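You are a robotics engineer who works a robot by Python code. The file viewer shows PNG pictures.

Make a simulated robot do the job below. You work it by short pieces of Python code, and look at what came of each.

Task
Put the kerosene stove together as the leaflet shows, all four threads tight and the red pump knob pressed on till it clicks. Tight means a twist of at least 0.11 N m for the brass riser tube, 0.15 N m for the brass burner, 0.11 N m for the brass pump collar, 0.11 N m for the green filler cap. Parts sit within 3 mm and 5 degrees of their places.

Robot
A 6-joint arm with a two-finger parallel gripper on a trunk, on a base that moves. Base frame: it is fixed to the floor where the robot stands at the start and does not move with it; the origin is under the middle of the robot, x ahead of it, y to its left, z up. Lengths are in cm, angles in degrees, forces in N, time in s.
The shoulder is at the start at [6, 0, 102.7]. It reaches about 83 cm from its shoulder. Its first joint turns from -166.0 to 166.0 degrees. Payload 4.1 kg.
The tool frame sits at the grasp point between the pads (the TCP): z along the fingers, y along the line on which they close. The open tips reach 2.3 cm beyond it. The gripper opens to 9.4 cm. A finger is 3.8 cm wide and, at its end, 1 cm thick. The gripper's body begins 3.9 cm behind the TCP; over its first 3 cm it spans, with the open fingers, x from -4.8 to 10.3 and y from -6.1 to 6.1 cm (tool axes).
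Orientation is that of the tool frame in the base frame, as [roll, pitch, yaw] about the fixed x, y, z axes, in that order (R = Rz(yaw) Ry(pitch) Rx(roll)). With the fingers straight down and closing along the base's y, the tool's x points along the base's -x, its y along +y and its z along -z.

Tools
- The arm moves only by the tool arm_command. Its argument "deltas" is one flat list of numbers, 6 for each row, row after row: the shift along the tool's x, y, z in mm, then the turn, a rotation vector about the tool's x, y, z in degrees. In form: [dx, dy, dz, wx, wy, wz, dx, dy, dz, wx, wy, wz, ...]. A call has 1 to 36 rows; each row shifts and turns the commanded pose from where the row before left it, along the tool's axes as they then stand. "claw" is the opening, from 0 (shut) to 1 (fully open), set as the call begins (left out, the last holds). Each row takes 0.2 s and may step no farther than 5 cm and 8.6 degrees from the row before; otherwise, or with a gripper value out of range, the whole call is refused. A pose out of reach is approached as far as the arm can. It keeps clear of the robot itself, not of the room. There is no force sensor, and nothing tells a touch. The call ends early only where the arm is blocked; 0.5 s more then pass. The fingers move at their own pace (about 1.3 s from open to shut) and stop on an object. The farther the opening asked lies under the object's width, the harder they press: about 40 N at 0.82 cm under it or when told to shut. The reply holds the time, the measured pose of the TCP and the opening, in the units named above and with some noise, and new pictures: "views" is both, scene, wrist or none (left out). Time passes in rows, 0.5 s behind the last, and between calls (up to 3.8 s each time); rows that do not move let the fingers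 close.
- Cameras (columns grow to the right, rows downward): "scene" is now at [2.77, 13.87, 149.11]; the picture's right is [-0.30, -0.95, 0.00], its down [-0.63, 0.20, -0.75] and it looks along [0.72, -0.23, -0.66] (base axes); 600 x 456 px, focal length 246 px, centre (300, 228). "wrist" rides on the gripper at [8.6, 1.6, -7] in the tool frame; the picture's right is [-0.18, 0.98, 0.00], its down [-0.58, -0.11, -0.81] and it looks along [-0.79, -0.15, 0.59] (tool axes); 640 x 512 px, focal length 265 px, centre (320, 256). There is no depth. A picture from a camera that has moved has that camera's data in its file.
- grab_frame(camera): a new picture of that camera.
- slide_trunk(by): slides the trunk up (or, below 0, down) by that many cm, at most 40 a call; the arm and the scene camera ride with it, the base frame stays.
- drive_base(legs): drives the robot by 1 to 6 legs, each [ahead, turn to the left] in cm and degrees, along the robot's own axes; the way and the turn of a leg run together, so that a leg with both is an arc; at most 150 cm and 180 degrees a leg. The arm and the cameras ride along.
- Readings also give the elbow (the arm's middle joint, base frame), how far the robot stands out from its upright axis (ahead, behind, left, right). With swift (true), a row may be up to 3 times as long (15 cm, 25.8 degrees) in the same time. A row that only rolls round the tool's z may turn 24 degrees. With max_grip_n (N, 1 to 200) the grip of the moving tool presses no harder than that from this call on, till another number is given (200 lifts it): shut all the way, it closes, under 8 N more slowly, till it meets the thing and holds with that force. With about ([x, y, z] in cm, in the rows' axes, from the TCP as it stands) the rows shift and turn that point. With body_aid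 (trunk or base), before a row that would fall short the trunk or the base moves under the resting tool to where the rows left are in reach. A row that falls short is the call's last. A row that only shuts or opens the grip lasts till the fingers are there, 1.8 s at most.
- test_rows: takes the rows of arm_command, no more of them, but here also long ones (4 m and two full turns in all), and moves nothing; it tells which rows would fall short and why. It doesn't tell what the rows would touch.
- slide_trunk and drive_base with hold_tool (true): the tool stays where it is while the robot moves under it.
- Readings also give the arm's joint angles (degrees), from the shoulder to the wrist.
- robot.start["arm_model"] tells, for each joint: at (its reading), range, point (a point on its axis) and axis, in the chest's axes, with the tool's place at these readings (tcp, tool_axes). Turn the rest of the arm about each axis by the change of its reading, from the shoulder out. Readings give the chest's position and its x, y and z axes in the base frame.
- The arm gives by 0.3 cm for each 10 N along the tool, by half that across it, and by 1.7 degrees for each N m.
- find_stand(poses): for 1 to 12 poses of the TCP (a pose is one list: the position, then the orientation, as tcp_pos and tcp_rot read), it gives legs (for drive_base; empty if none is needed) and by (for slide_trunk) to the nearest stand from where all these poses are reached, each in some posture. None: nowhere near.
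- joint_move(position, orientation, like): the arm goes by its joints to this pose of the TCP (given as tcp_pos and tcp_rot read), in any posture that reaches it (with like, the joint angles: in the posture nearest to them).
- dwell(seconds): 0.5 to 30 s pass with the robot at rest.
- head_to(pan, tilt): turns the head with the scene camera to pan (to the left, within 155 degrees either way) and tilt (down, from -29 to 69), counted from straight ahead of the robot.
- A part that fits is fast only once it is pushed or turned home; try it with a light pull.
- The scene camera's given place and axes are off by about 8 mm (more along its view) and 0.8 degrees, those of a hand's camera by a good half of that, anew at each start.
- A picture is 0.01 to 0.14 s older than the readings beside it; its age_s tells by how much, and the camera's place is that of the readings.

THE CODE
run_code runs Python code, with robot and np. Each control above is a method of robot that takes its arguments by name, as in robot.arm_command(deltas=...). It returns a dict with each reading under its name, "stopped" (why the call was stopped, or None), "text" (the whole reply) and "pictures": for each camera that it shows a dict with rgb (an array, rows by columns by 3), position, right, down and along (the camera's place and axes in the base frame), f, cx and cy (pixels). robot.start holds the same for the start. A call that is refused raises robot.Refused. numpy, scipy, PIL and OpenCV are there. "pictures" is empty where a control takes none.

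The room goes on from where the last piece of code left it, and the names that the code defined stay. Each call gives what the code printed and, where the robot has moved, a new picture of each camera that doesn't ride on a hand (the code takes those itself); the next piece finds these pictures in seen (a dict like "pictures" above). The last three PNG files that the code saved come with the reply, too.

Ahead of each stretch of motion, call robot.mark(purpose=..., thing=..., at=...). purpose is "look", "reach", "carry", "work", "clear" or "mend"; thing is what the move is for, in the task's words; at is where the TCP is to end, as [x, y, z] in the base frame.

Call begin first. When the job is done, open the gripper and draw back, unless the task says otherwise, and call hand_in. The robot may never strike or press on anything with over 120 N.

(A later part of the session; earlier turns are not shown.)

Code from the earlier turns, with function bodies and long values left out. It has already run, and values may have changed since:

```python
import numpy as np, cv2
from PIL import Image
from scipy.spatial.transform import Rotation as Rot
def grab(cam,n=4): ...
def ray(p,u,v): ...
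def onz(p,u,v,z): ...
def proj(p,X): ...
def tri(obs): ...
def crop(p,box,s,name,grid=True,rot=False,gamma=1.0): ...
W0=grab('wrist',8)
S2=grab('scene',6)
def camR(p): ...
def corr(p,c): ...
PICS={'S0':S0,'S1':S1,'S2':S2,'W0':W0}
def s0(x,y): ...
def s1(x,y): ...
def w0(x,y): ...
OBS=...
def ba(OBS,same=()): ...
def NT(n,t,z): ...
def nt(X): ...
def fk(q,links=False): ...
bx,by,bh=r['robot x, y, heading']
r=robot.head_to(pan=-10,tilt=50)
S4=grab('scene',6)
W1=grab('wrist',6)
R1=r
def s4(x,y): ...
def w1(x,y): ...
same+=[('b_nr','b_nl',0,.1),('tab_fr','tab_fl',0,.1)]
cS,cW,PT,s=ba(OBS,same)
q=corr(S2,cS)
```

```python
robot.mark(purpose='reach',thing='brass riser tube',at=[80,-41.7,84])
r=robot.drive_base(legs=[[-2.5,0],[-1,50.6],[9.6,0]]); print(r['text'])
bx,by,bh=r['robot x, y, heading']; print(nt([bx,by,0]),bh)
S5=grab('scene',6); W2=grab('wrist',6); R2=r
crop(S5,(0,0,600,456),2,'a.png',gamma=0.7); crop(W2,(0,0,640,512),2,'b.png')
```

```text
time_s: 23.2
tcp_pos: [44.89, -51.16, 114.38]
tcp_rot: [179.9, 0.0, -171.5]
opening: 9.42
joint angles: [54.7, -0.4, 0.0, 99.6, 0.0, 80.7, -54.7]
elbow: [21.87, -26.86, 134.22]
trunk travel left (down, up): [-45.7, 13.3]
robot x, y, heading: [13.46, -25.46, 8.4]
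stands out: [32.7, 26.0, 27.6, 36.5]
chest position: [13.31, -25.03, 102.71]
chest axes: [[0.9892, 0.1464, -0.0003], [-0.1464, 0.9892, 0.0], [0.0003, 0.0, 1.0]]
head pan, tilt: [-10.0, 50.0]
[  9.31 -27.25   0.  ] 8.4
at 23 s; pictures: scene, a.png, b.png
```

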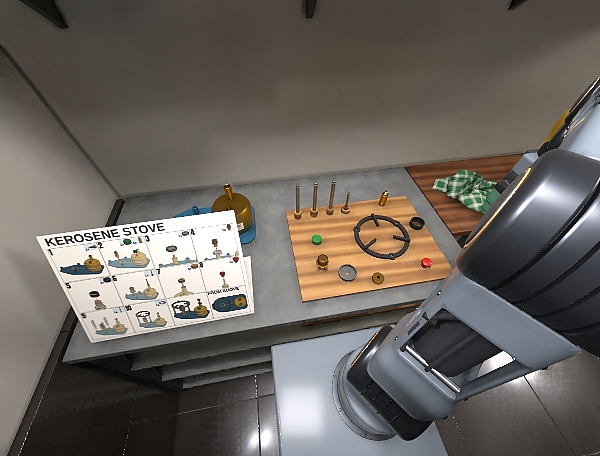

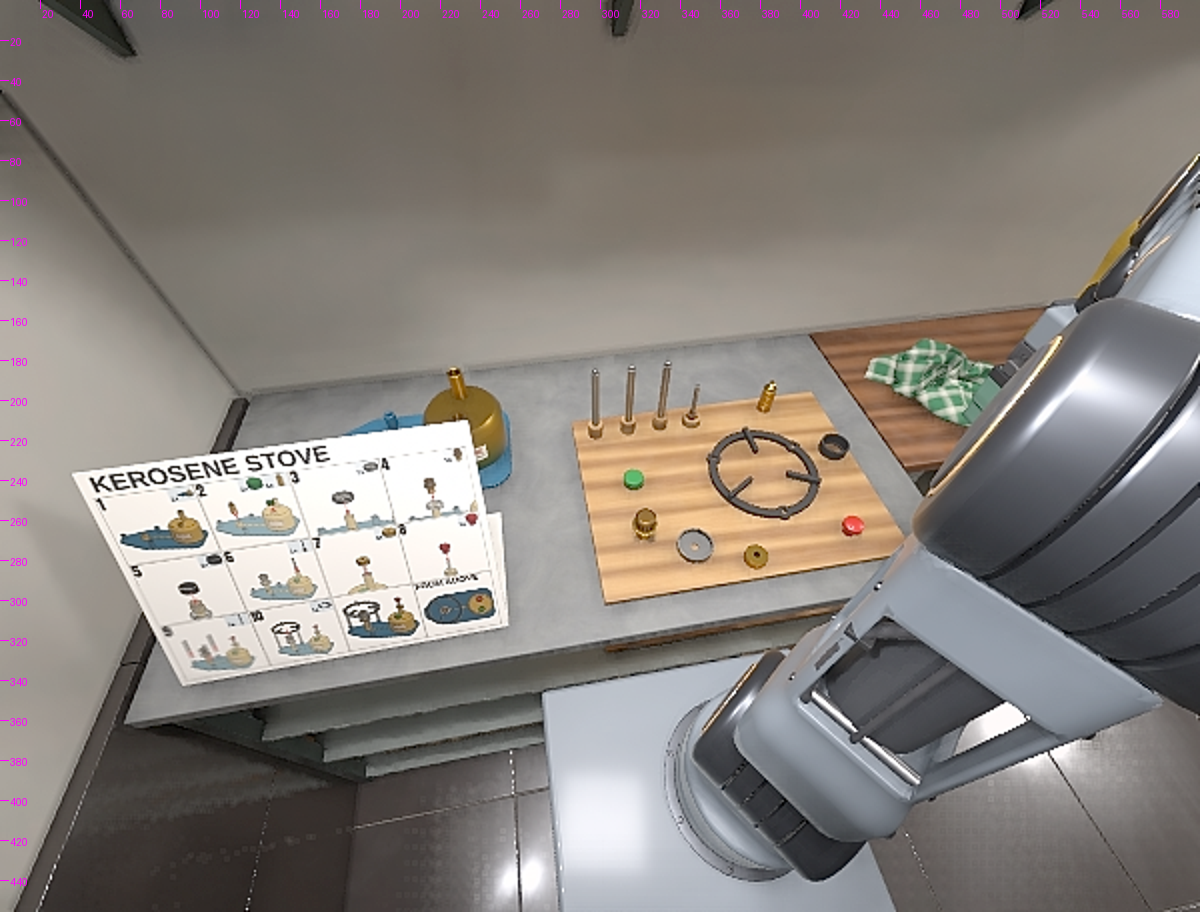

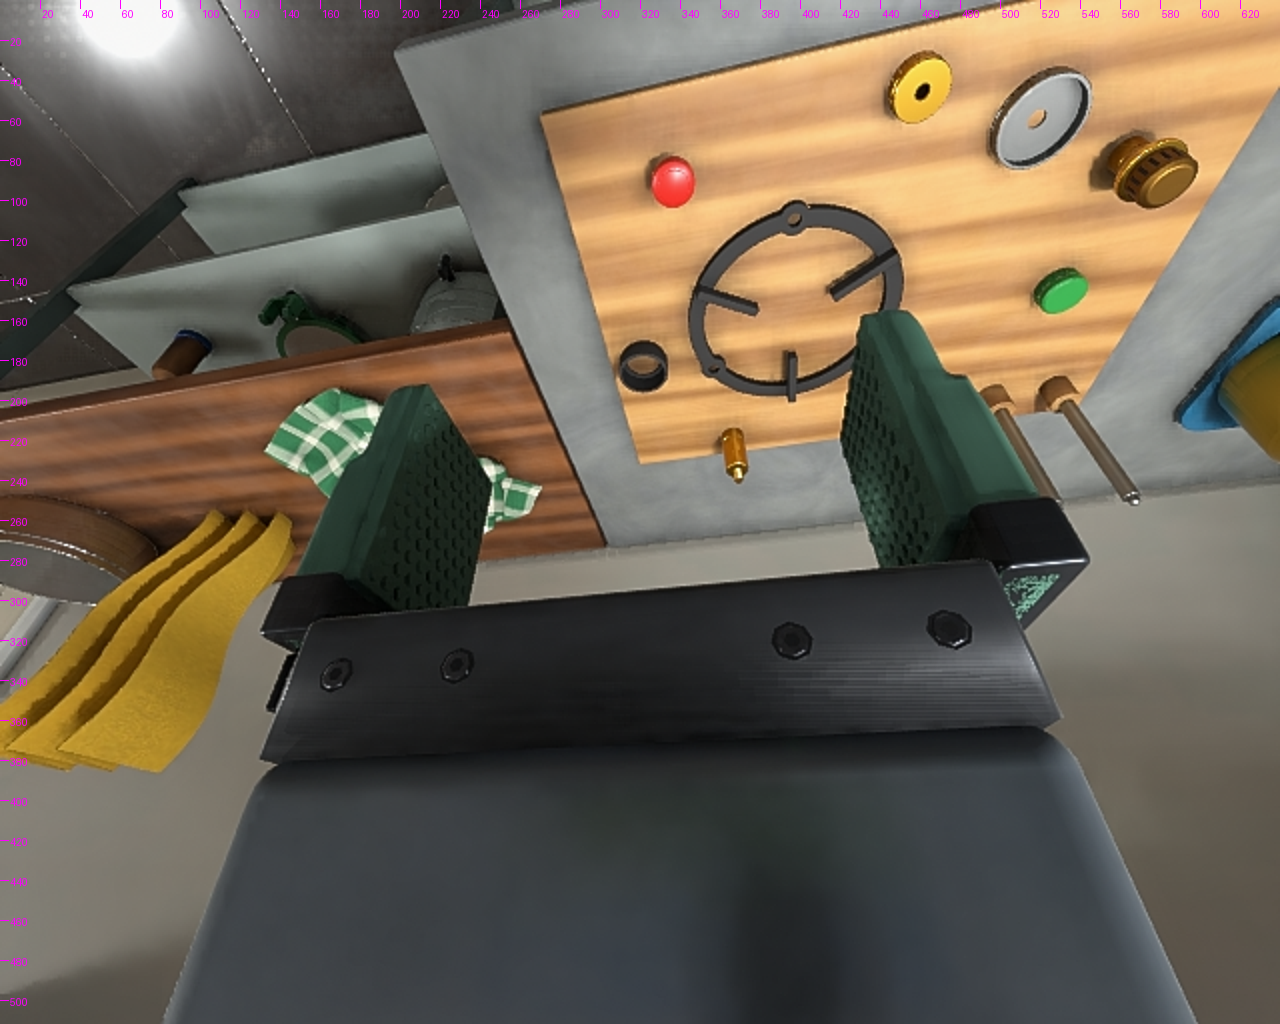

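```python
def RR(rot): return Rot.from_euler('xyz',rot,degrees=True).as_matrix()
def fkw(r):
    P,R=fk(r['joint angles']); A=np.array(r['chest axes']).T
    return np.array(r['chest position'])+A@P, A@R
np.set_printoptions(precision=3,suppress=True)
for W,r in ((W0,robot.start),(W1,R1),(W2,R2)):
    Rt=RR(r['tcp_rot']); Pf,Rf=fkw(r)
    print(Rt.T@(W['position']-np.array(r['tcp_pos'])), Rf.T@(W['position']-Pf), Rot.from_matrix(Rt.T@camR(W)).as_euler('xyz',degrees=True),Rot.from_matrix(Rf.T@camR(W)).as_euler('xyz',degrees=True))
crop(W2,(260,0,620,260),4,'a.png')
crop(S5,(180,170,460,310),5,'b.png')
```

```text
[ 8.652  1.93  -6.945] [ 8.711  1.716 -6.983] [-53.872  -0.012 100.563] [-53.779  -0.031 100.563]
[ 8.808  1.968 -6.99 ] [ 8.775  1.832 -6.869] [-53.734   0.017 100.654] [-53.74    0.016 100.635]
[ 8.454  1.761 -6.997] [ 8.573  1.673 -6.956] [-53.698  -0.043 100.701] [-53.631   0.125 100.62 ]
at 23 s; pictures: a.png, b.png
```

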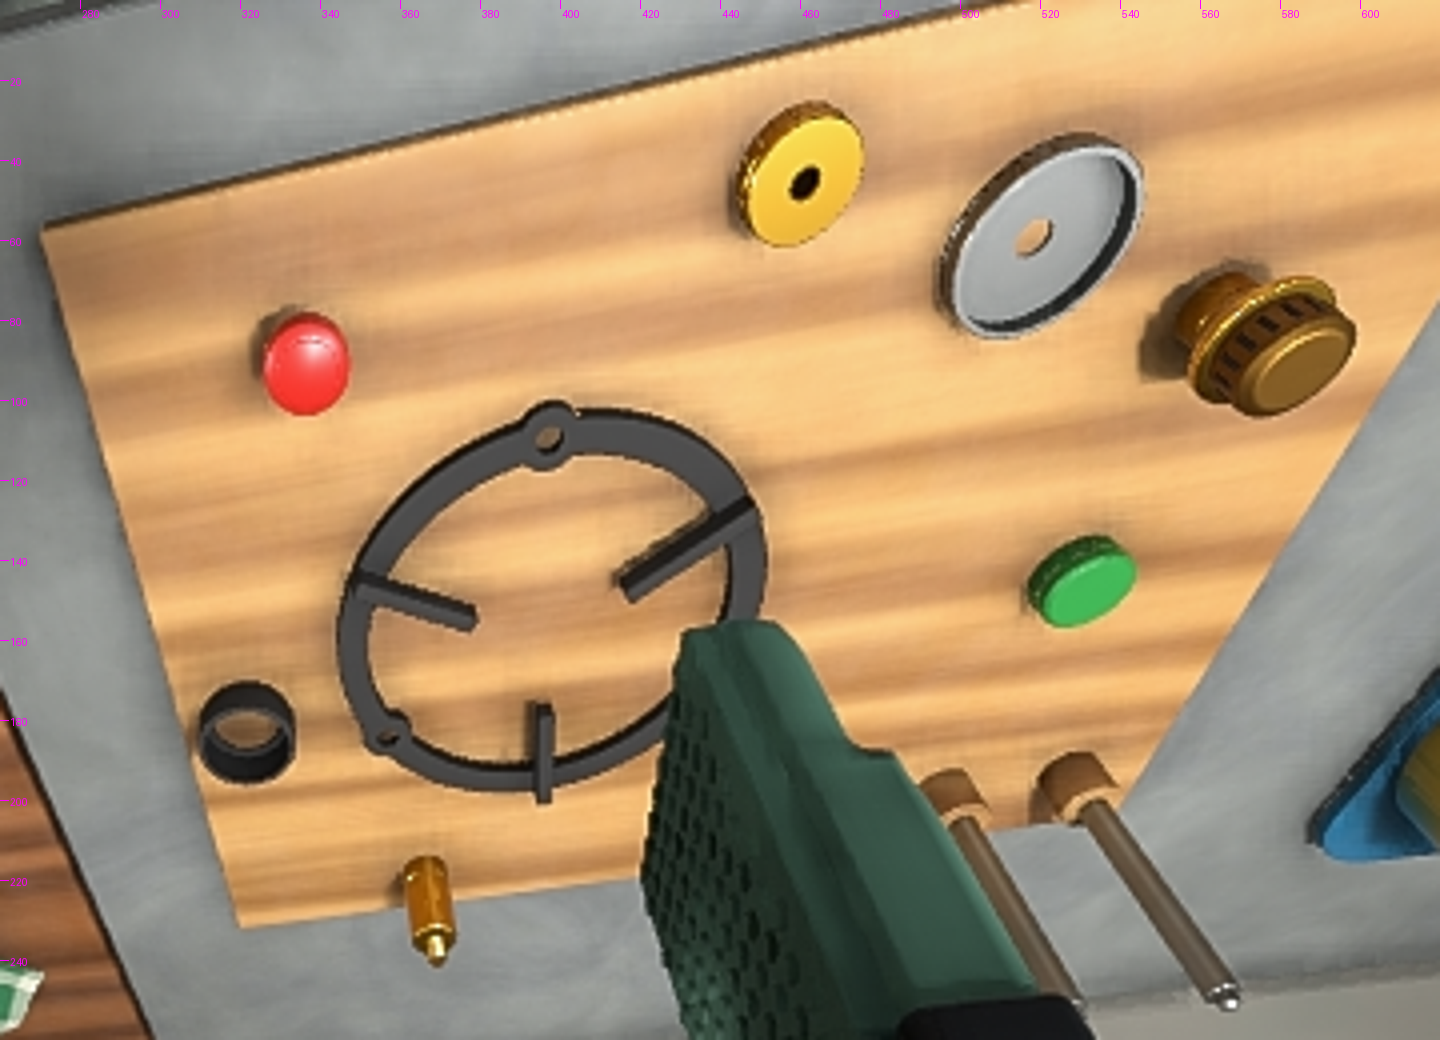

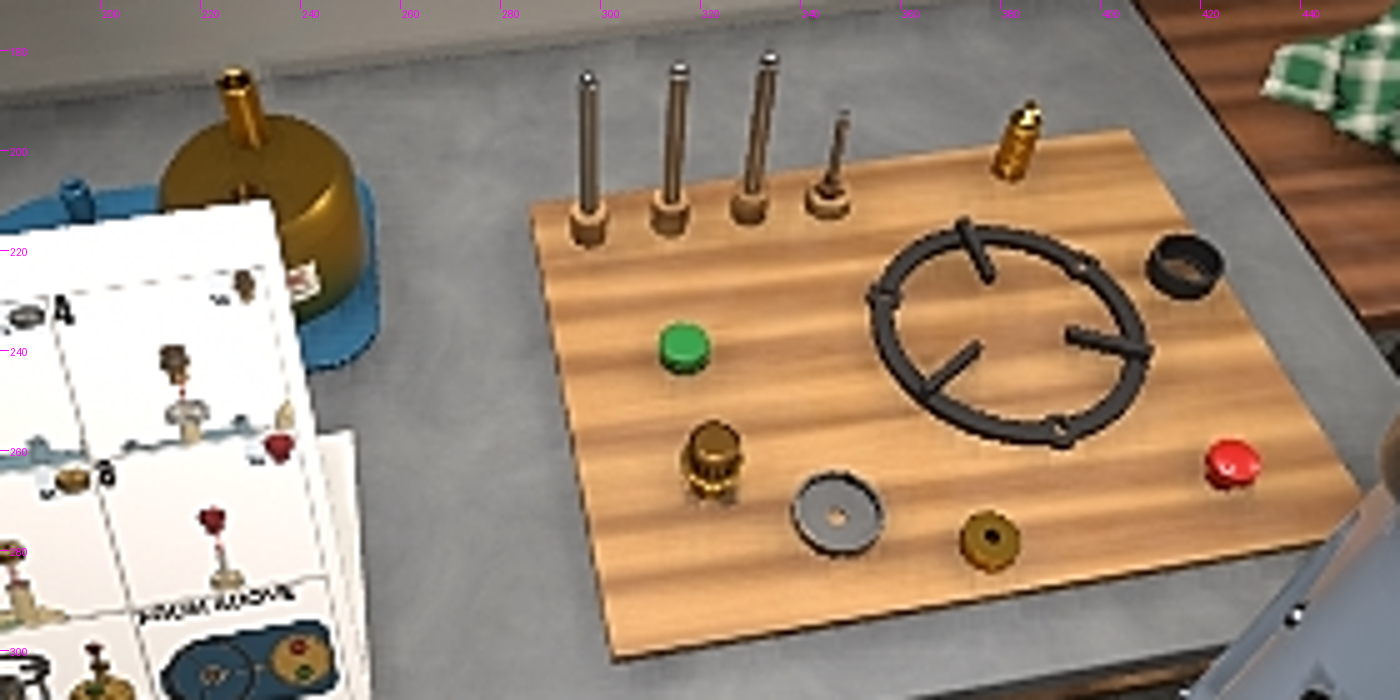

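```python
from scipy.spatial.transform import Slerp
from scipy.interpolate import PchipInterpolator
MOUNT_P=np.array([8.62,1.65,-6.98]); MOUNT_R=Rot.from_euler('xyz',[-53.75,0,100.62],degrees=True).as_matrix()
def tool_from_cam(W):
    R=camR(W)@MOUNT_R.T; return np.array(W['position'])-R@MOUNT_P, R
def Rdown(yaw): return RR([180,0,yaw])
def Rtilt(yaw,tilt):  # tilt about the tool's y; + swings the fingers toward the tool's +x
    return Rdown(yaw)@Rot.from_rotvec([0,np.radians(tilt),0]).as_matrix()
CMD={}
CMD['P'],CMD['R']=tool_from_cam(W2)
LOG=[]
def rows_for(poses,P0=None,R0=None):
    P,R=(CMD['P'],CMD['R']) if P0 is None else (P0,R0); out=[]
    for Pn,Rn in poses:
        out+=list(10*R.T@(Pn-P))+list(Rot.from_matrix(R.T@Rn).as_rotvec(degrees=True)); P,R=Pn,Rn
    return [float(round(a,4)) for a in out]
def plan(wps,v=3.5,w=8.0,ease=True,n=None):
    Ps=[CMD['P']]+[np.array(a,float) for a,b in wps]; Rs=[CMD['R']]
    for a,b in wps: Rs.append(Rs[-1] if b is None else b)
    cost=[max(np.linalg.norm(Ps[i+1]-Ps[i])/v,np.degrees(Rot.from_matrix(Rs[i].T@Rs[i+1]).magnitude())/w,1e-3) for i in range(len(wps))]
    s=np.r_[0,np.cumsum(cost)]
    f=PchipInterpolator(s,np.array(Ps)) if len(Ps)>2 else (lambda u: Ps[0]+(Ps[1]-Ps[0])*u/s[-1])
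    sl=Slerp(s,Rot.from_matrix(np.array(Rs)))
    N=n or max(1,int(np.ceil(s[-1]))+(2 if ease and s[-1]>1.5 else 0))
    while True:
        wt=np.ones(N)
        if ease and N>=4: wt[0]=0.4; wt[1]=0.8; wt[-1]=0.3; wt[-2]=min(wt[-2],0.7)
        u=np.clip(np.cumsum(wt)/wt.sum()*s[-1],0,s[-1])
        poses=[(np.array(f(a)),sl(a).as_matrix()) for a in u]
        D=np.array(rows_for(poses)).reshape(-1,6)
        pure=(np.abs(D[:,:5]).max(1)<1e-3)
        if np.linalg.norm(D[:,:3],axis=1).max()<=49 and np.all(np.linalg.norm(D[:,3:],axis=1)<=np.where(pure,23.9,8.55)): return poses
        N+=1
def send(poses,claw=None,**kw):
    r=None
    k=int(np.ceil(len(poses)/36)); m=int(np.ceil(len(poses)/k))
    for i in range(0,len(poses),m):
        ch=poses[i:i+m]; a=dict(deltas=rows_for(ch),**kw)
        if claw is not None: a['claw']=float(claw)
        r=robot.arm_command(**a); CMD['P'],CMD['R']=ch[-1]; CMD['r']=r
        if r['stopped']: print('STOPPED',r['text']); break
    return r
def test(poses): print(robot.test_rows(deltas=rows_for(poses))['text'])
def snap(name,n=4,quiet=False):
    W=grab('wrist',n); r=CMD['r']; W['r']={k:v for k,v in r.items() if k not in('pictures',)}; W['cmd']=(CMD['P'].copy(),CMD['R'].copy()); PICS[name]=W
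    Pc,Rc=tool_from_cam(W); Pf,Rf=fkw(r); Rt=RR(r['tcp_rot'])
    e=lambda R: Rot.from_matrix(R@CMD['R'].T).as_rotvec(degrees=True)
    if not quiet:
        print(name,'cmd',CMD['P'],'q',r['joint angles'],'open',r['opening'],'chest',r['chest position'],r['trunk travel left (down, up)'],'t',r['time_s'])
        print('  cam-cmd',Pc-CMD['P'],e(Rc),' tcp-cmd',np.array(r['tcp_pos'])-CMD['P'],e(Rt),' fk-cmd',Pf-CMD['P'],e(Rf))
    return W
print(CMD['P'],Rot.from_matrix(CMD['R']).as_euler('xyz',degrees=True))
riser=np.array([79.9,-41.68,79.2])
ps=plan([(riser+[-11,-3,20],Rdown(180))]); test(ps)
test([(riser+[0,0,10],Rdown(170)),(riser+[0,0,5.3],Rdown(170))])
robot.mark(purpose='reach',thing='brass riser tube',at=[79.9,-41.7,84.5])
r=send(ps,claw=0.75); W=snap('W3')
crop(W,(0,0,640,330),2,'a.png')
```

```text
[ 45.03  -51.043 114.389] [ 179.933   -0.059 -171.581]
every row is in reach
every row is in reach
W3 cmd [ 68.9  -44.68  99.2 ] q [30.9, 35.3, 0.0, 76.4, -0.1, 68.1, -22.5] open 7.08 chest [13.26, -25.04, 102.71] [-45.7, 13.3] t 25.8
  cam-cmd [0.063 0.104 0.088] [-0.159 -0.153  0.158]  tcp-cmd [-0.02 -0.24  0.19] [-0.1 -0.1  0.1]  fk-cmd [-0.096 -0.008  0.1  ] [-0.157 -0.14   0.092]
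at 26 s; pictures: scene, a.png
```

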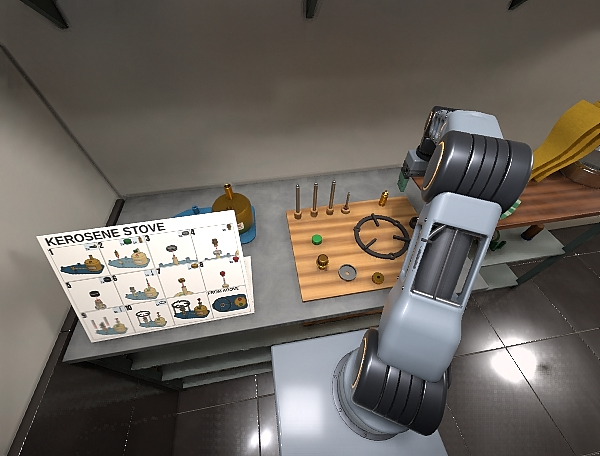

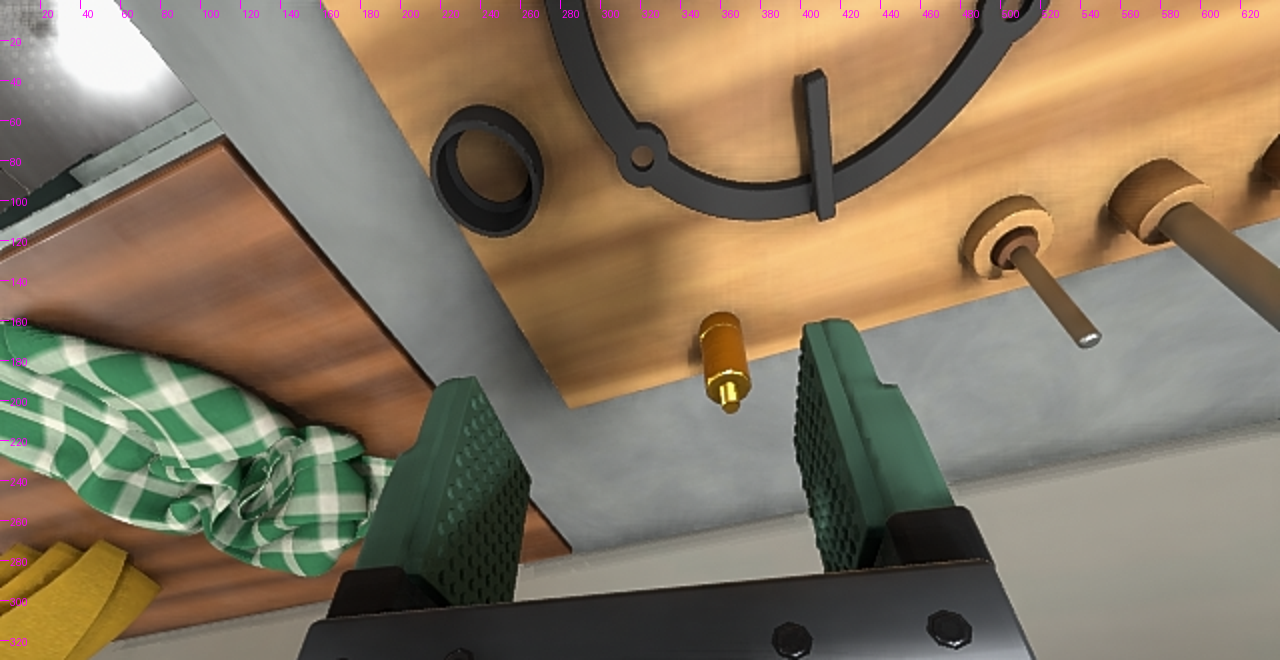

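```python
r=send(plan([(riser+[-1.0,0,11],Rdown(163))]),claw=0.55); W=snap('W4')
crop(W,(0,0,640,330),2,'a.png')
crop(PICS['W3'],(200,0,560,230),4,'b.png')
crop(PICS['W4'],(260,40,420,220),7,'c.png')
```

```text
W4 cmd [ 78.9  -41.68  90.2 ] q [24.9, 61.0, 0.0, 46.7, -0.1, 72.4, 0.5] open 5.22 chest [13.27, -25.04, 102.71] [-45.7, 13.3] t 28.2
  cam-cmd [ 0.035 -0.054  0.041] [-0.117  0.128  0.14 ]  tcp-cmd [ 0.04 -0.14  0.04] [-0.067  0.125  0.1  ]  fk-cmd [-0.037 -0.125 -0.02 ] [-0.065  0.135  0.085]
at 28 s; pictures: scene, a.png, b.png, c.png
```

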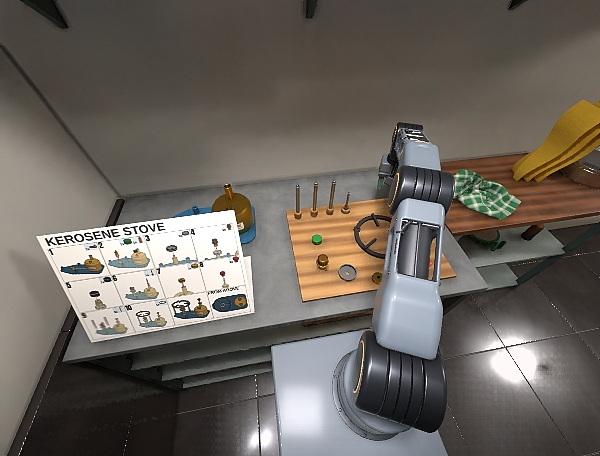

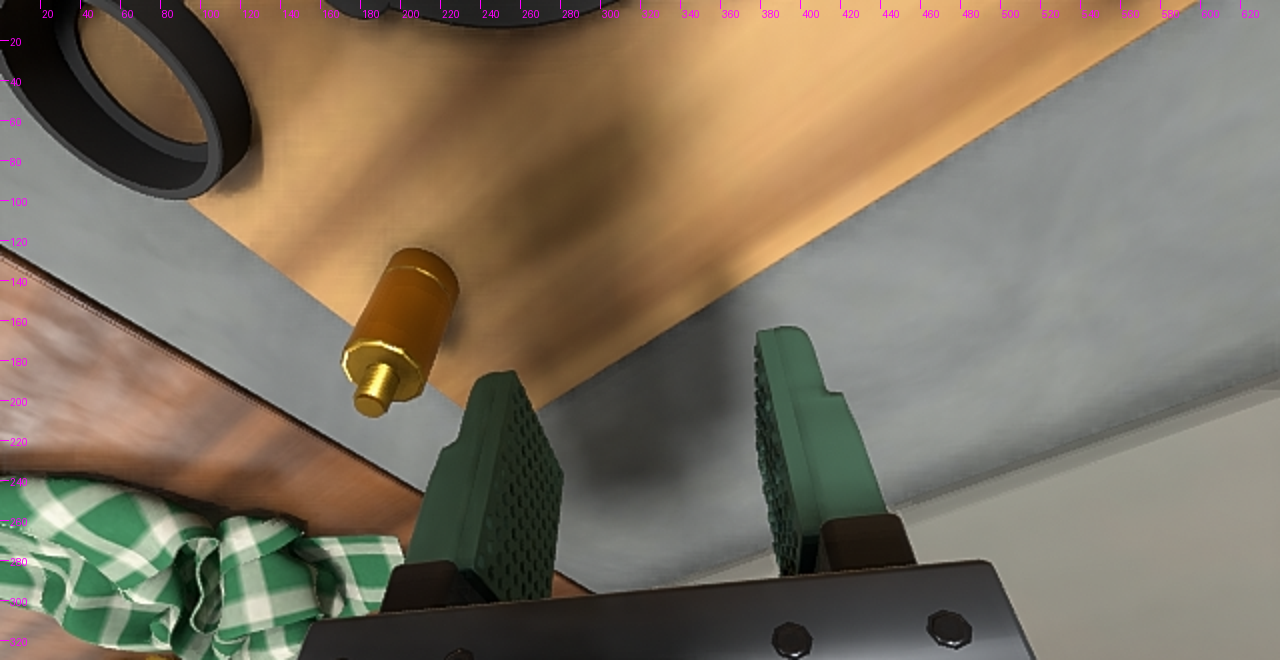

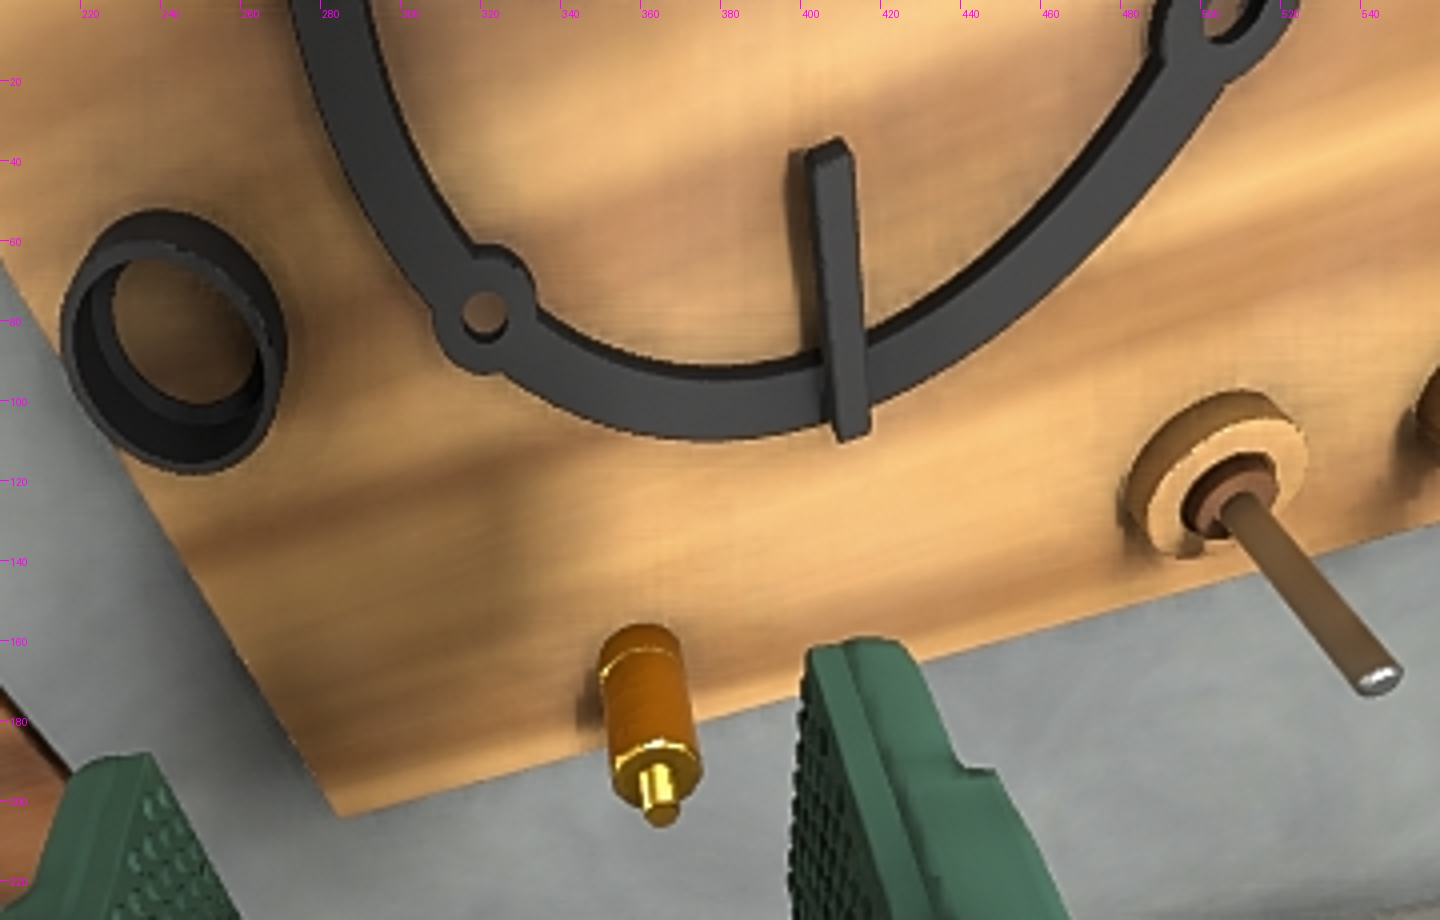

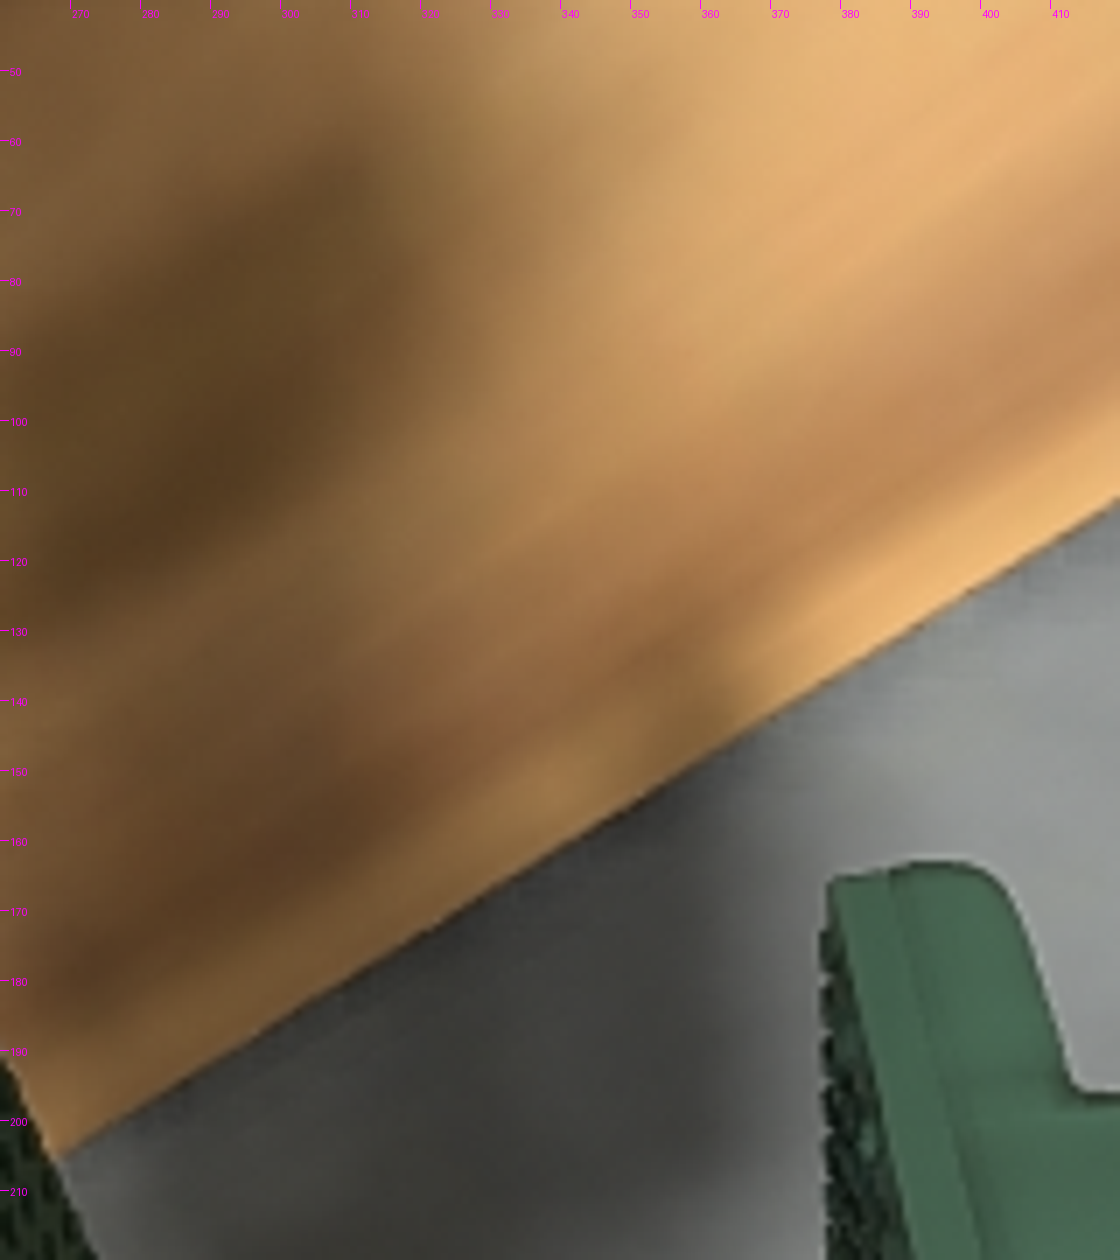

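```python
for k,uv,ring,cor in (('W2',(366.5,218),(322,186),(320,231.7)),('W3',(360,164),(244,89),(285,204)),('W4',(209,141),(56,45),(267.3,205.5))):
    q=corr(PICS[k],cW); print(k,'riser base',onz(q,*uv,79.2),'ring',onz(q,*ring,81),'corner',onz(q,*cor,79.2),'pred riser px',proj(q,riser))
print(robot.grab_frame(camera='wrist')['text'])
crop(PICS['W4'],(150,100,290,220),9,'a.png')
crop(seen['scene'],(330,150,470,290),7,'b.png')
```

```text
Traceback (most recent call last):
  File "code19", line 3, in <module>
    q=corr(PICS[k],cW); print(k,'riser base',onz(q,*uv,79.2),'ring',onz(q,*ring,81),'corner',onz(q,*cor,79.2),'pred riser px',proj(q,riser))
           ~~~~^^^
KeyError: 'W2'
at 28 s; pictures: none, as the robot has not moved
```

```python
PICS['W2']=W2; PICS['S5']=S5
for k,uv,ring,cor in (('W2',(366.5,218),(322,186),(320,231.7)),('W3',(360,164),(244,89),(285,204)),('W4',(209,141),(56,45),(267.3,205.5))):
    q=corr(PICS[k],cW); print(k,'riser base',onz(q,*uv,79.2),'ring',onz(q,*ring,81),'corner',onz(q,*cor,79.2),'pred riser px',proj(q,riser))
crop(PICS['W4'],(150,100,290,220),9,'a.png')
crop(seen['scene'],(330,150,470,290),7,'b.png')
```

```text
W2 riser base [ 80.209 -41.464  79.2  ] ring [ 69.304 -51.339  81.   ] corner [ 84.484 -52.269  79.2  ] pred riser px [365.692 217.065]
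W3 riser base [ 80.107 -41.596  79.2  ] ring [ 69.216 -51.441  81.   ] corner [ 84.709 -52.345  79.2  ] pred riser px [359.198 162.633]
W4 riser base [ 77.032 -50.082  79.2  ] ring [ 68.903 -51.963  81.   ] corner [ 84.364 -50.088  79.2  ] pred riser px [325.5   123.786]
at 28 s; pictures: a.png, b.png
```

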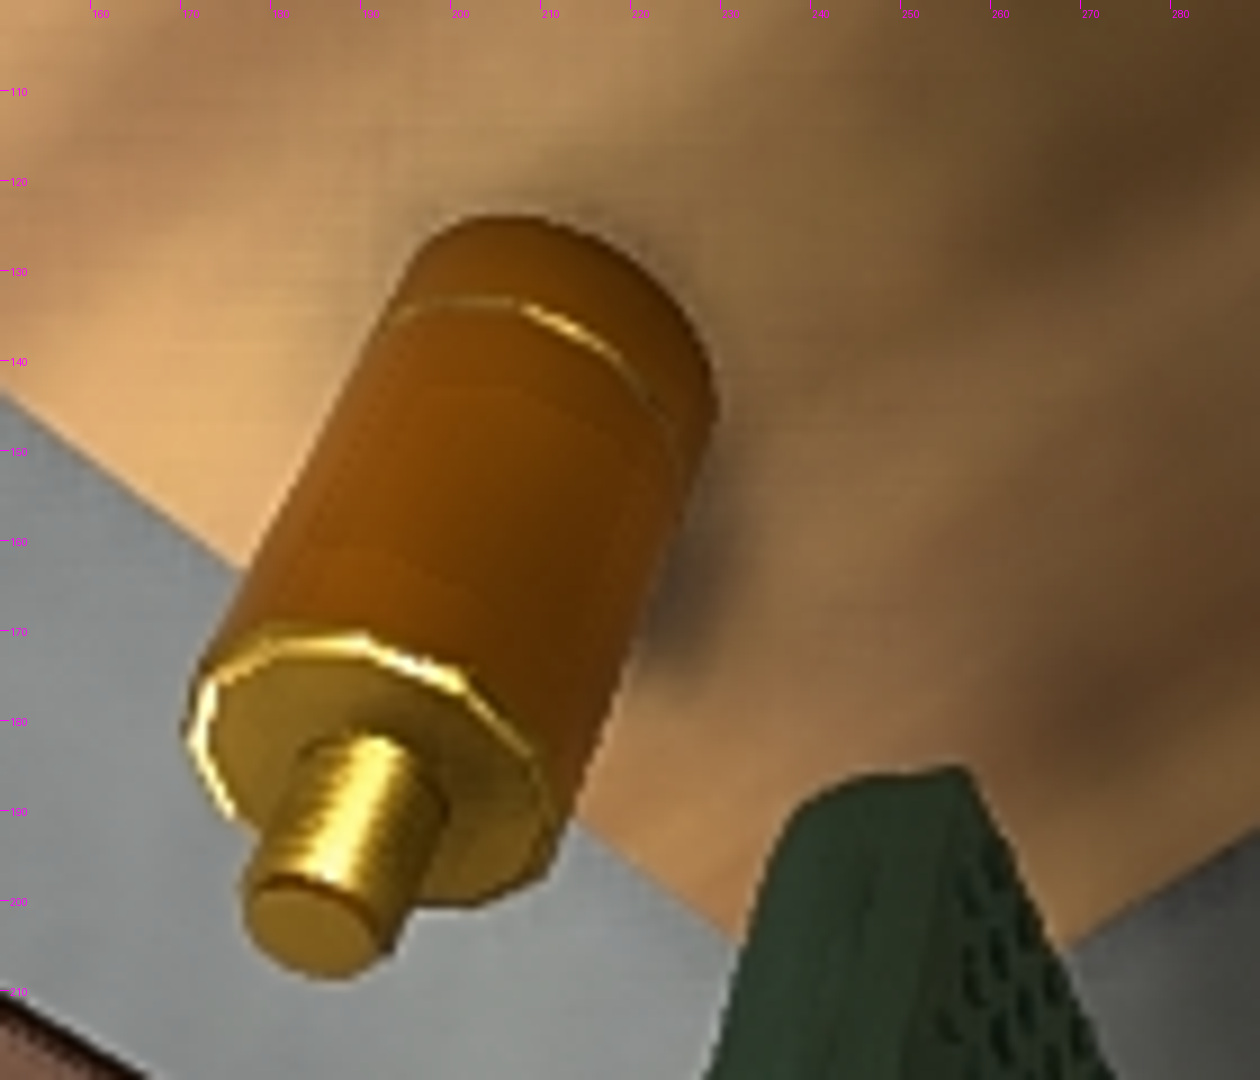

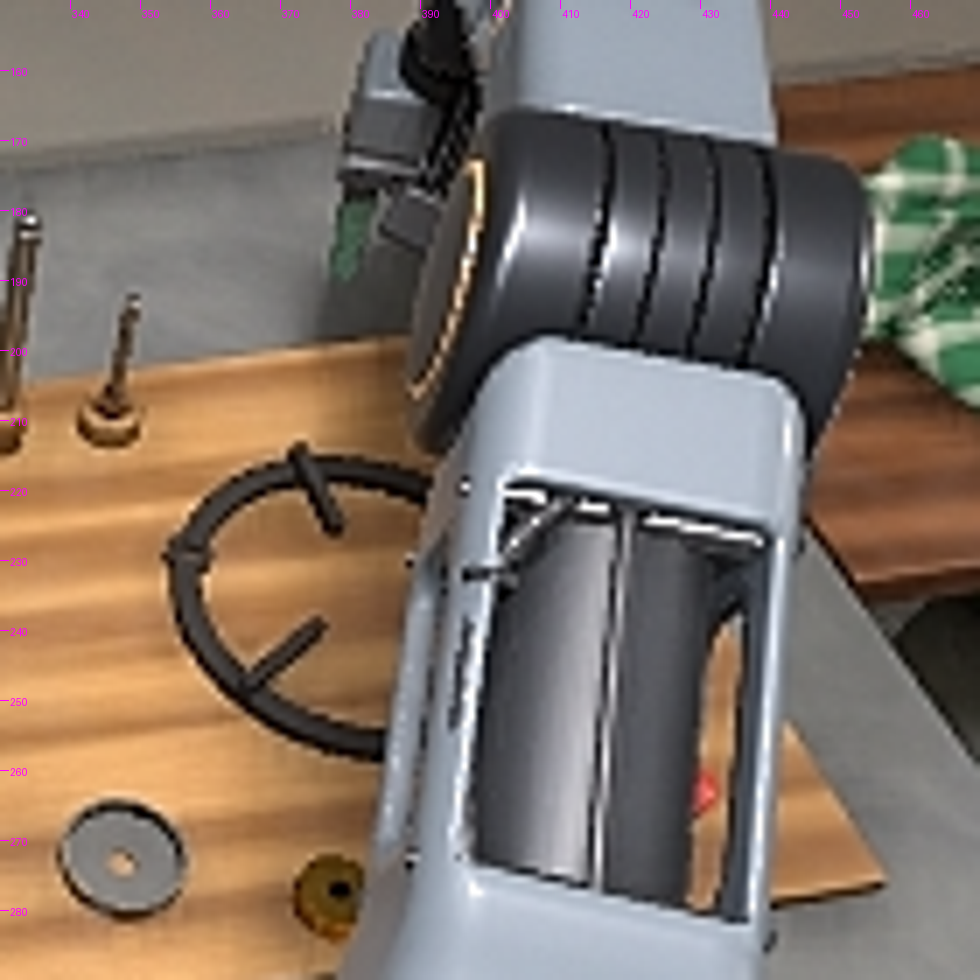

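```python
from scipy.ndimage import map_coordinates, gaussian_filter
from PIL import ImageDraw
def circ(c,r,a0=0,a1=360,n=72,Rm=None):
    a=np.radians(np.linspace(a0,a1,n,endpoint=False)); v=np.stack([np.cos(a),np.sin(a),0*a],1)
    if Rm is not None: v=v@Rm.T
    return np.array(c,float)+r*v
def edges(p,uv,nrm,w=2.5,sig=0.6,minmag=3):
    key='_g%.1f'%sig
    if key not in p: p[key]=np.stack([gaussian_filter(p['rgb'][...,i].astype(float),sig) for i in range(3)])
    s=np.arange(-w-0.5,w+0.501,0.125)
    pts=uv[:,None,:]+s[None,:,None]*nrm[:,None,:]
    tan=np.stack([-nrm[:,1],nrm[:,0]],1)
    prof=0
    for o in (-0.7,0,0.7):
        pp=pts+o*tan[:,None,:]
        prof=prof+np.stack([map_coordinates(g,[pp[...,1]-0.5,pp[...,0]-0.5],order=3,mode='nearest') for g in p[key]],-1)/3
    g=np.linalg.norm(prof[:,8:]-prof[:,:-8],axis=-1); ss=s[4:-4]
    i=np.argmax(g*np.exp(-0.25*(ss/w)**2),1); m=g[np.arange(len(i)),i]
    ok=(i>0)&(i<len(ss)-1)&(m>minmag)&(uv[:,0]>3)&(uv[:,1]>3)&(uv[:,0]<p['rgb'].shape[1]-3)&(uv[:,1]<p['rgb'].shape[0]-3)
    return (uv+ss[i][:,None]*nrm)[ok]
def circ_edges(q,c,r,rng=((0,360),),w=2.5,step=6,raw=None,Rm=None):
    # rng: degrees, 0 = side nearest the camera
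    Rm0=np.eye(3) if Rm is None else Rm
    d=Rm0.T@(np.array(q['position'])-c); a=np.degrees(np.arctan2(d[1],d[0])); out=[]
    for a0,a1 in rng:
        n=max(2,int((a1-a0)/step)); uv=proj(q,circ(c,r,a+a0,a+a1,n,Rm)); t=proj(q,circ(c,r,a+a0+0.5,a+a1+0.5,n,Rm))-uv
        t/=np.linalg.norm(t,axis=1)[:,None]; out.append(edges(raw if raw is not None else q,uv,np.stack([t[:,1],-t[:,0]],1),w))
    return np.concatenate(out)
def circ_res(q,c,r,E,Rm=None):
    Rm=np.eye(3) if Rm is None else Rm
    Rc=np.stack([q['right'],q['down'],q['along']],1); o=Rm.T@(np.array(q['position'])-c)
    def rad(E):
        d=np.c_[(E[:,0]-q['cx'])/q['f'],(E[:,1]-q['cy'])/q['f'],np.ones(len(E))]@Rc.T@Rm
        X=o-d*(o[2]/d[:,2])[:,None]; return np.hypot(X[:,0],X[:,1])-r
    f=rad(E); g=np.hypot(rad(E+[.05,0])-f,rad(E+[0,.05])-f)/.05
    return f/np.maximum(g,1e-6)
def sil(q,c,r,z0,z1,Rm=None):
    Rm=np.eye(3) if Rm is None else Rm
    d=Rm.T@(np.array(q['position'])-c); a=np.arctan2(d[1],d[0]); b=np.arccos(min(1,r/np.hypot(d[0],d[1])))
    return [np.array([c+Rm@np.array([r*np.cos(a+s*b),r*np.sin(a+s*b),z]) for z in (z0,z1)]) for s in (1,-1)]
def overlay(q,box,s,name,curves=(),pts=(),gamma=1.0):
    im=crop(q,box,s,name,gamma=gamma); d=ImageDraw.Draw(im); o=np.array([int(box[0]),int(box[1])])
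    for C in curves:
        uv=(proj(q,np.atleast_2d(C))-o)*s
        if len(uv)==2: uv=np.linspace(uv[0],uv[1],25)
        for u,v in uv: d.ellipse([u-1,v-1,u+1,v+1],fill=(0,255,255))
    for E in pts:
        for u,v in (np.atleast_2d(E)-o)*s: d.ellipse([u-1.5,v-1.5,u+1.5,v+1.5],fill=(255,0,0))
    im.save(name); return im
def w2(x,y): return ('W2',260+x/4,y/4)
def w3(x,y): return ('W3',200+x/4,y/4)
def s5(x,y): return ('S5',180+x/5,170+y/5)
for k,o in {'b_nr':w2(41,234),'b_fr':w2(240,927),'collar':w2(804,183),'dish':w2(1034,237),'green':w2(1087,586),'burner':w2(1296,368),'g1':w2(547,439),'g3':w2(388,738),'ring':w2(247,744),'riser':w2(437,958),'leg1':w2(1232,1003),'red':w2(306,369)}.items(): OBS[k].append(o)
for k,o in {'ring':w3(174,357),'g3':w3(485,318),'b_fr':w3(340,817),'rod':w3(1380,680),'riser':w3(661,813)}.items(): OBS[k].append(o)
for k,o in {'b_nl':s5(613,657),'b_fl':s5(531,203),'b_fr':s5(1128,128),'green':s5(685,343),'collar':s5(992,536),'dish':s5(837,516),'burner':s5(715,438),'pumptube':s5(235,77),'sock':s5(73,186),'leaf_tr':s5(270,200),'rod':s5(844,115)}.items(): OBS[k].append(o)
cS,cW,PT,s=ba(OBS,same)
print(cS,cW,np.sqrt(np.mean(s.fun**2)))
for k,v in PT.items(): print(k,v,nt(v))
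```

```text
[-0.532 -0.442 -0.371 -0.332  0.788  0.585] [-0.003  0.259  0.139 -0.268  0.362 -0.489] 0.7828148732103365
b_nl [ 41.65  -10.636  79.193] [ 39.473 -17.021  79.193]
b_fr [ 84.329 -52.469  79.339] [ 75.083 -65.015  79.339]
b_fl [77.021 -5.164 79.196] [ 75.265 -17.149  79.196]
green [ 62.563 -15.88   80.845] [ 59.308 -25.471  80.845]
red [ 52.471 -48.992  81.609] [ 44.161 -56.598  81.609]
collar [ 47.998 -33.284  80.761] [ 42.2   -40.383  80.761]
dish [ 50.103 -24.493  79.627] [ 45.654 -32.029  79.627]
rod [ 76.537 -27.431  88.432] [ 71.304 -39.067  88.432]
burner [ 52.519 -16.898  84.494] [ 49.229 -24.906  84.494]
g1 [ 55.989 -39.634  79.918] [ 49.1   -47.904  79.918]
g2 [ 67.341 -30.212  79.911] [ 61.786 -40.374  79.911]
g3 [ 69.861 -44.765  79.995] [ 61.998 -55.142  79.995]
leg1 [73.703 -9.569 94.545] [ 71.299 -20.981  94.545]
leg2 [ 74.621 -15.566  94.538] [ 71.267 -27.048  94.538]
leg3 [ 75.389 -21.464  94.569] [ 71.103 -32.994  94.569]
pumptube [74.624 13.077 93.971] [75.751  1.242 93.971]
leaf_br [38.83   2.919 78.508] [38.809 -3.192 78.508]
leaf_bl [31.842 44.387 78.482] [38.394 38.86  78.482]
leaf_tl [ 46.378  46.754 104.855] [ 53.121  38.923 104.855]
leaf_tr [ 53.45    5.445 104.836] [ 53.643  -2.984 104.836]
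tab_fl [27.34  49.749 78.253] [34.786 44.859 78.253]
plate [18.396 19.584 84.15 ] [21.233 16.465 84.15 ]
sock [76.47  27.919 82.388] [79.896 15.613 82.388]
b_nr [ 48.977 -57.944  79.153] [ 39.309 -64.893  79.153]
tab_fr [ 45.481 -66.936  78.22 ] [ 34.45  -73.226  78.22 ]
ring [ 68.902 -51.53   81.335] [ 59.992 -61.674  81.335]
riser [ 79.794 -41.885  85.984] [ 72.26  -53.852  85.984]
sh3 [ 46.869 -63.25   53.224] [ 36.397 -69.804  53.224]
sh2 [ 47.266 -63.189  29.349] [ 36.799 -69.805  29.349]
sh1 [ 47.407 -63.203   4.9  ] [ 36.936 -69.841   4.9  ]
at 28 s; pictures: none, as the robot has not moved
```

```python
ims=[]
for k,(a,b) in {'W1':((213,192),(431,158)),'W3':((237,188),(402,162)),'W4':((257,185),(378,166))}.items():
    for u,v in (a,b):
        ims.append(crop(PICS[k],(u-15,v-12,u+15,v+18),14,'t.png',gamma=0.6))
im=Image.new('RGB',(420*3,840))
for i,a in enumerate(ims): im.paste(a,((i//2)*420,(i%2)*420))
im.save('a.png')
q=corr(PICS['W4'],cW)
top=(150+312/9,100+928/9)
# stud top height from earlier views, then place
c=onz(q,*top,86.0); print(c, onz(q,150+370/9,100+772/9,84.8))
cs=[circ([c[0],c[1],86.0],.38),circ([c[0],c[1],84.8],1.0),circ([c[0],c[1],79.25],1.0)]+sil(q,np.array([c[0],c[1],0]),1.0,79.25,84.8)
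overlay(q,(150,100,290,220),9,'b.png',cs)
```

```text
[ 76.801 -49.833  86.   ] [ 76.602 -49.553  84.8  ]
at 28 s; pictures: t.png, a.png, b.png
```

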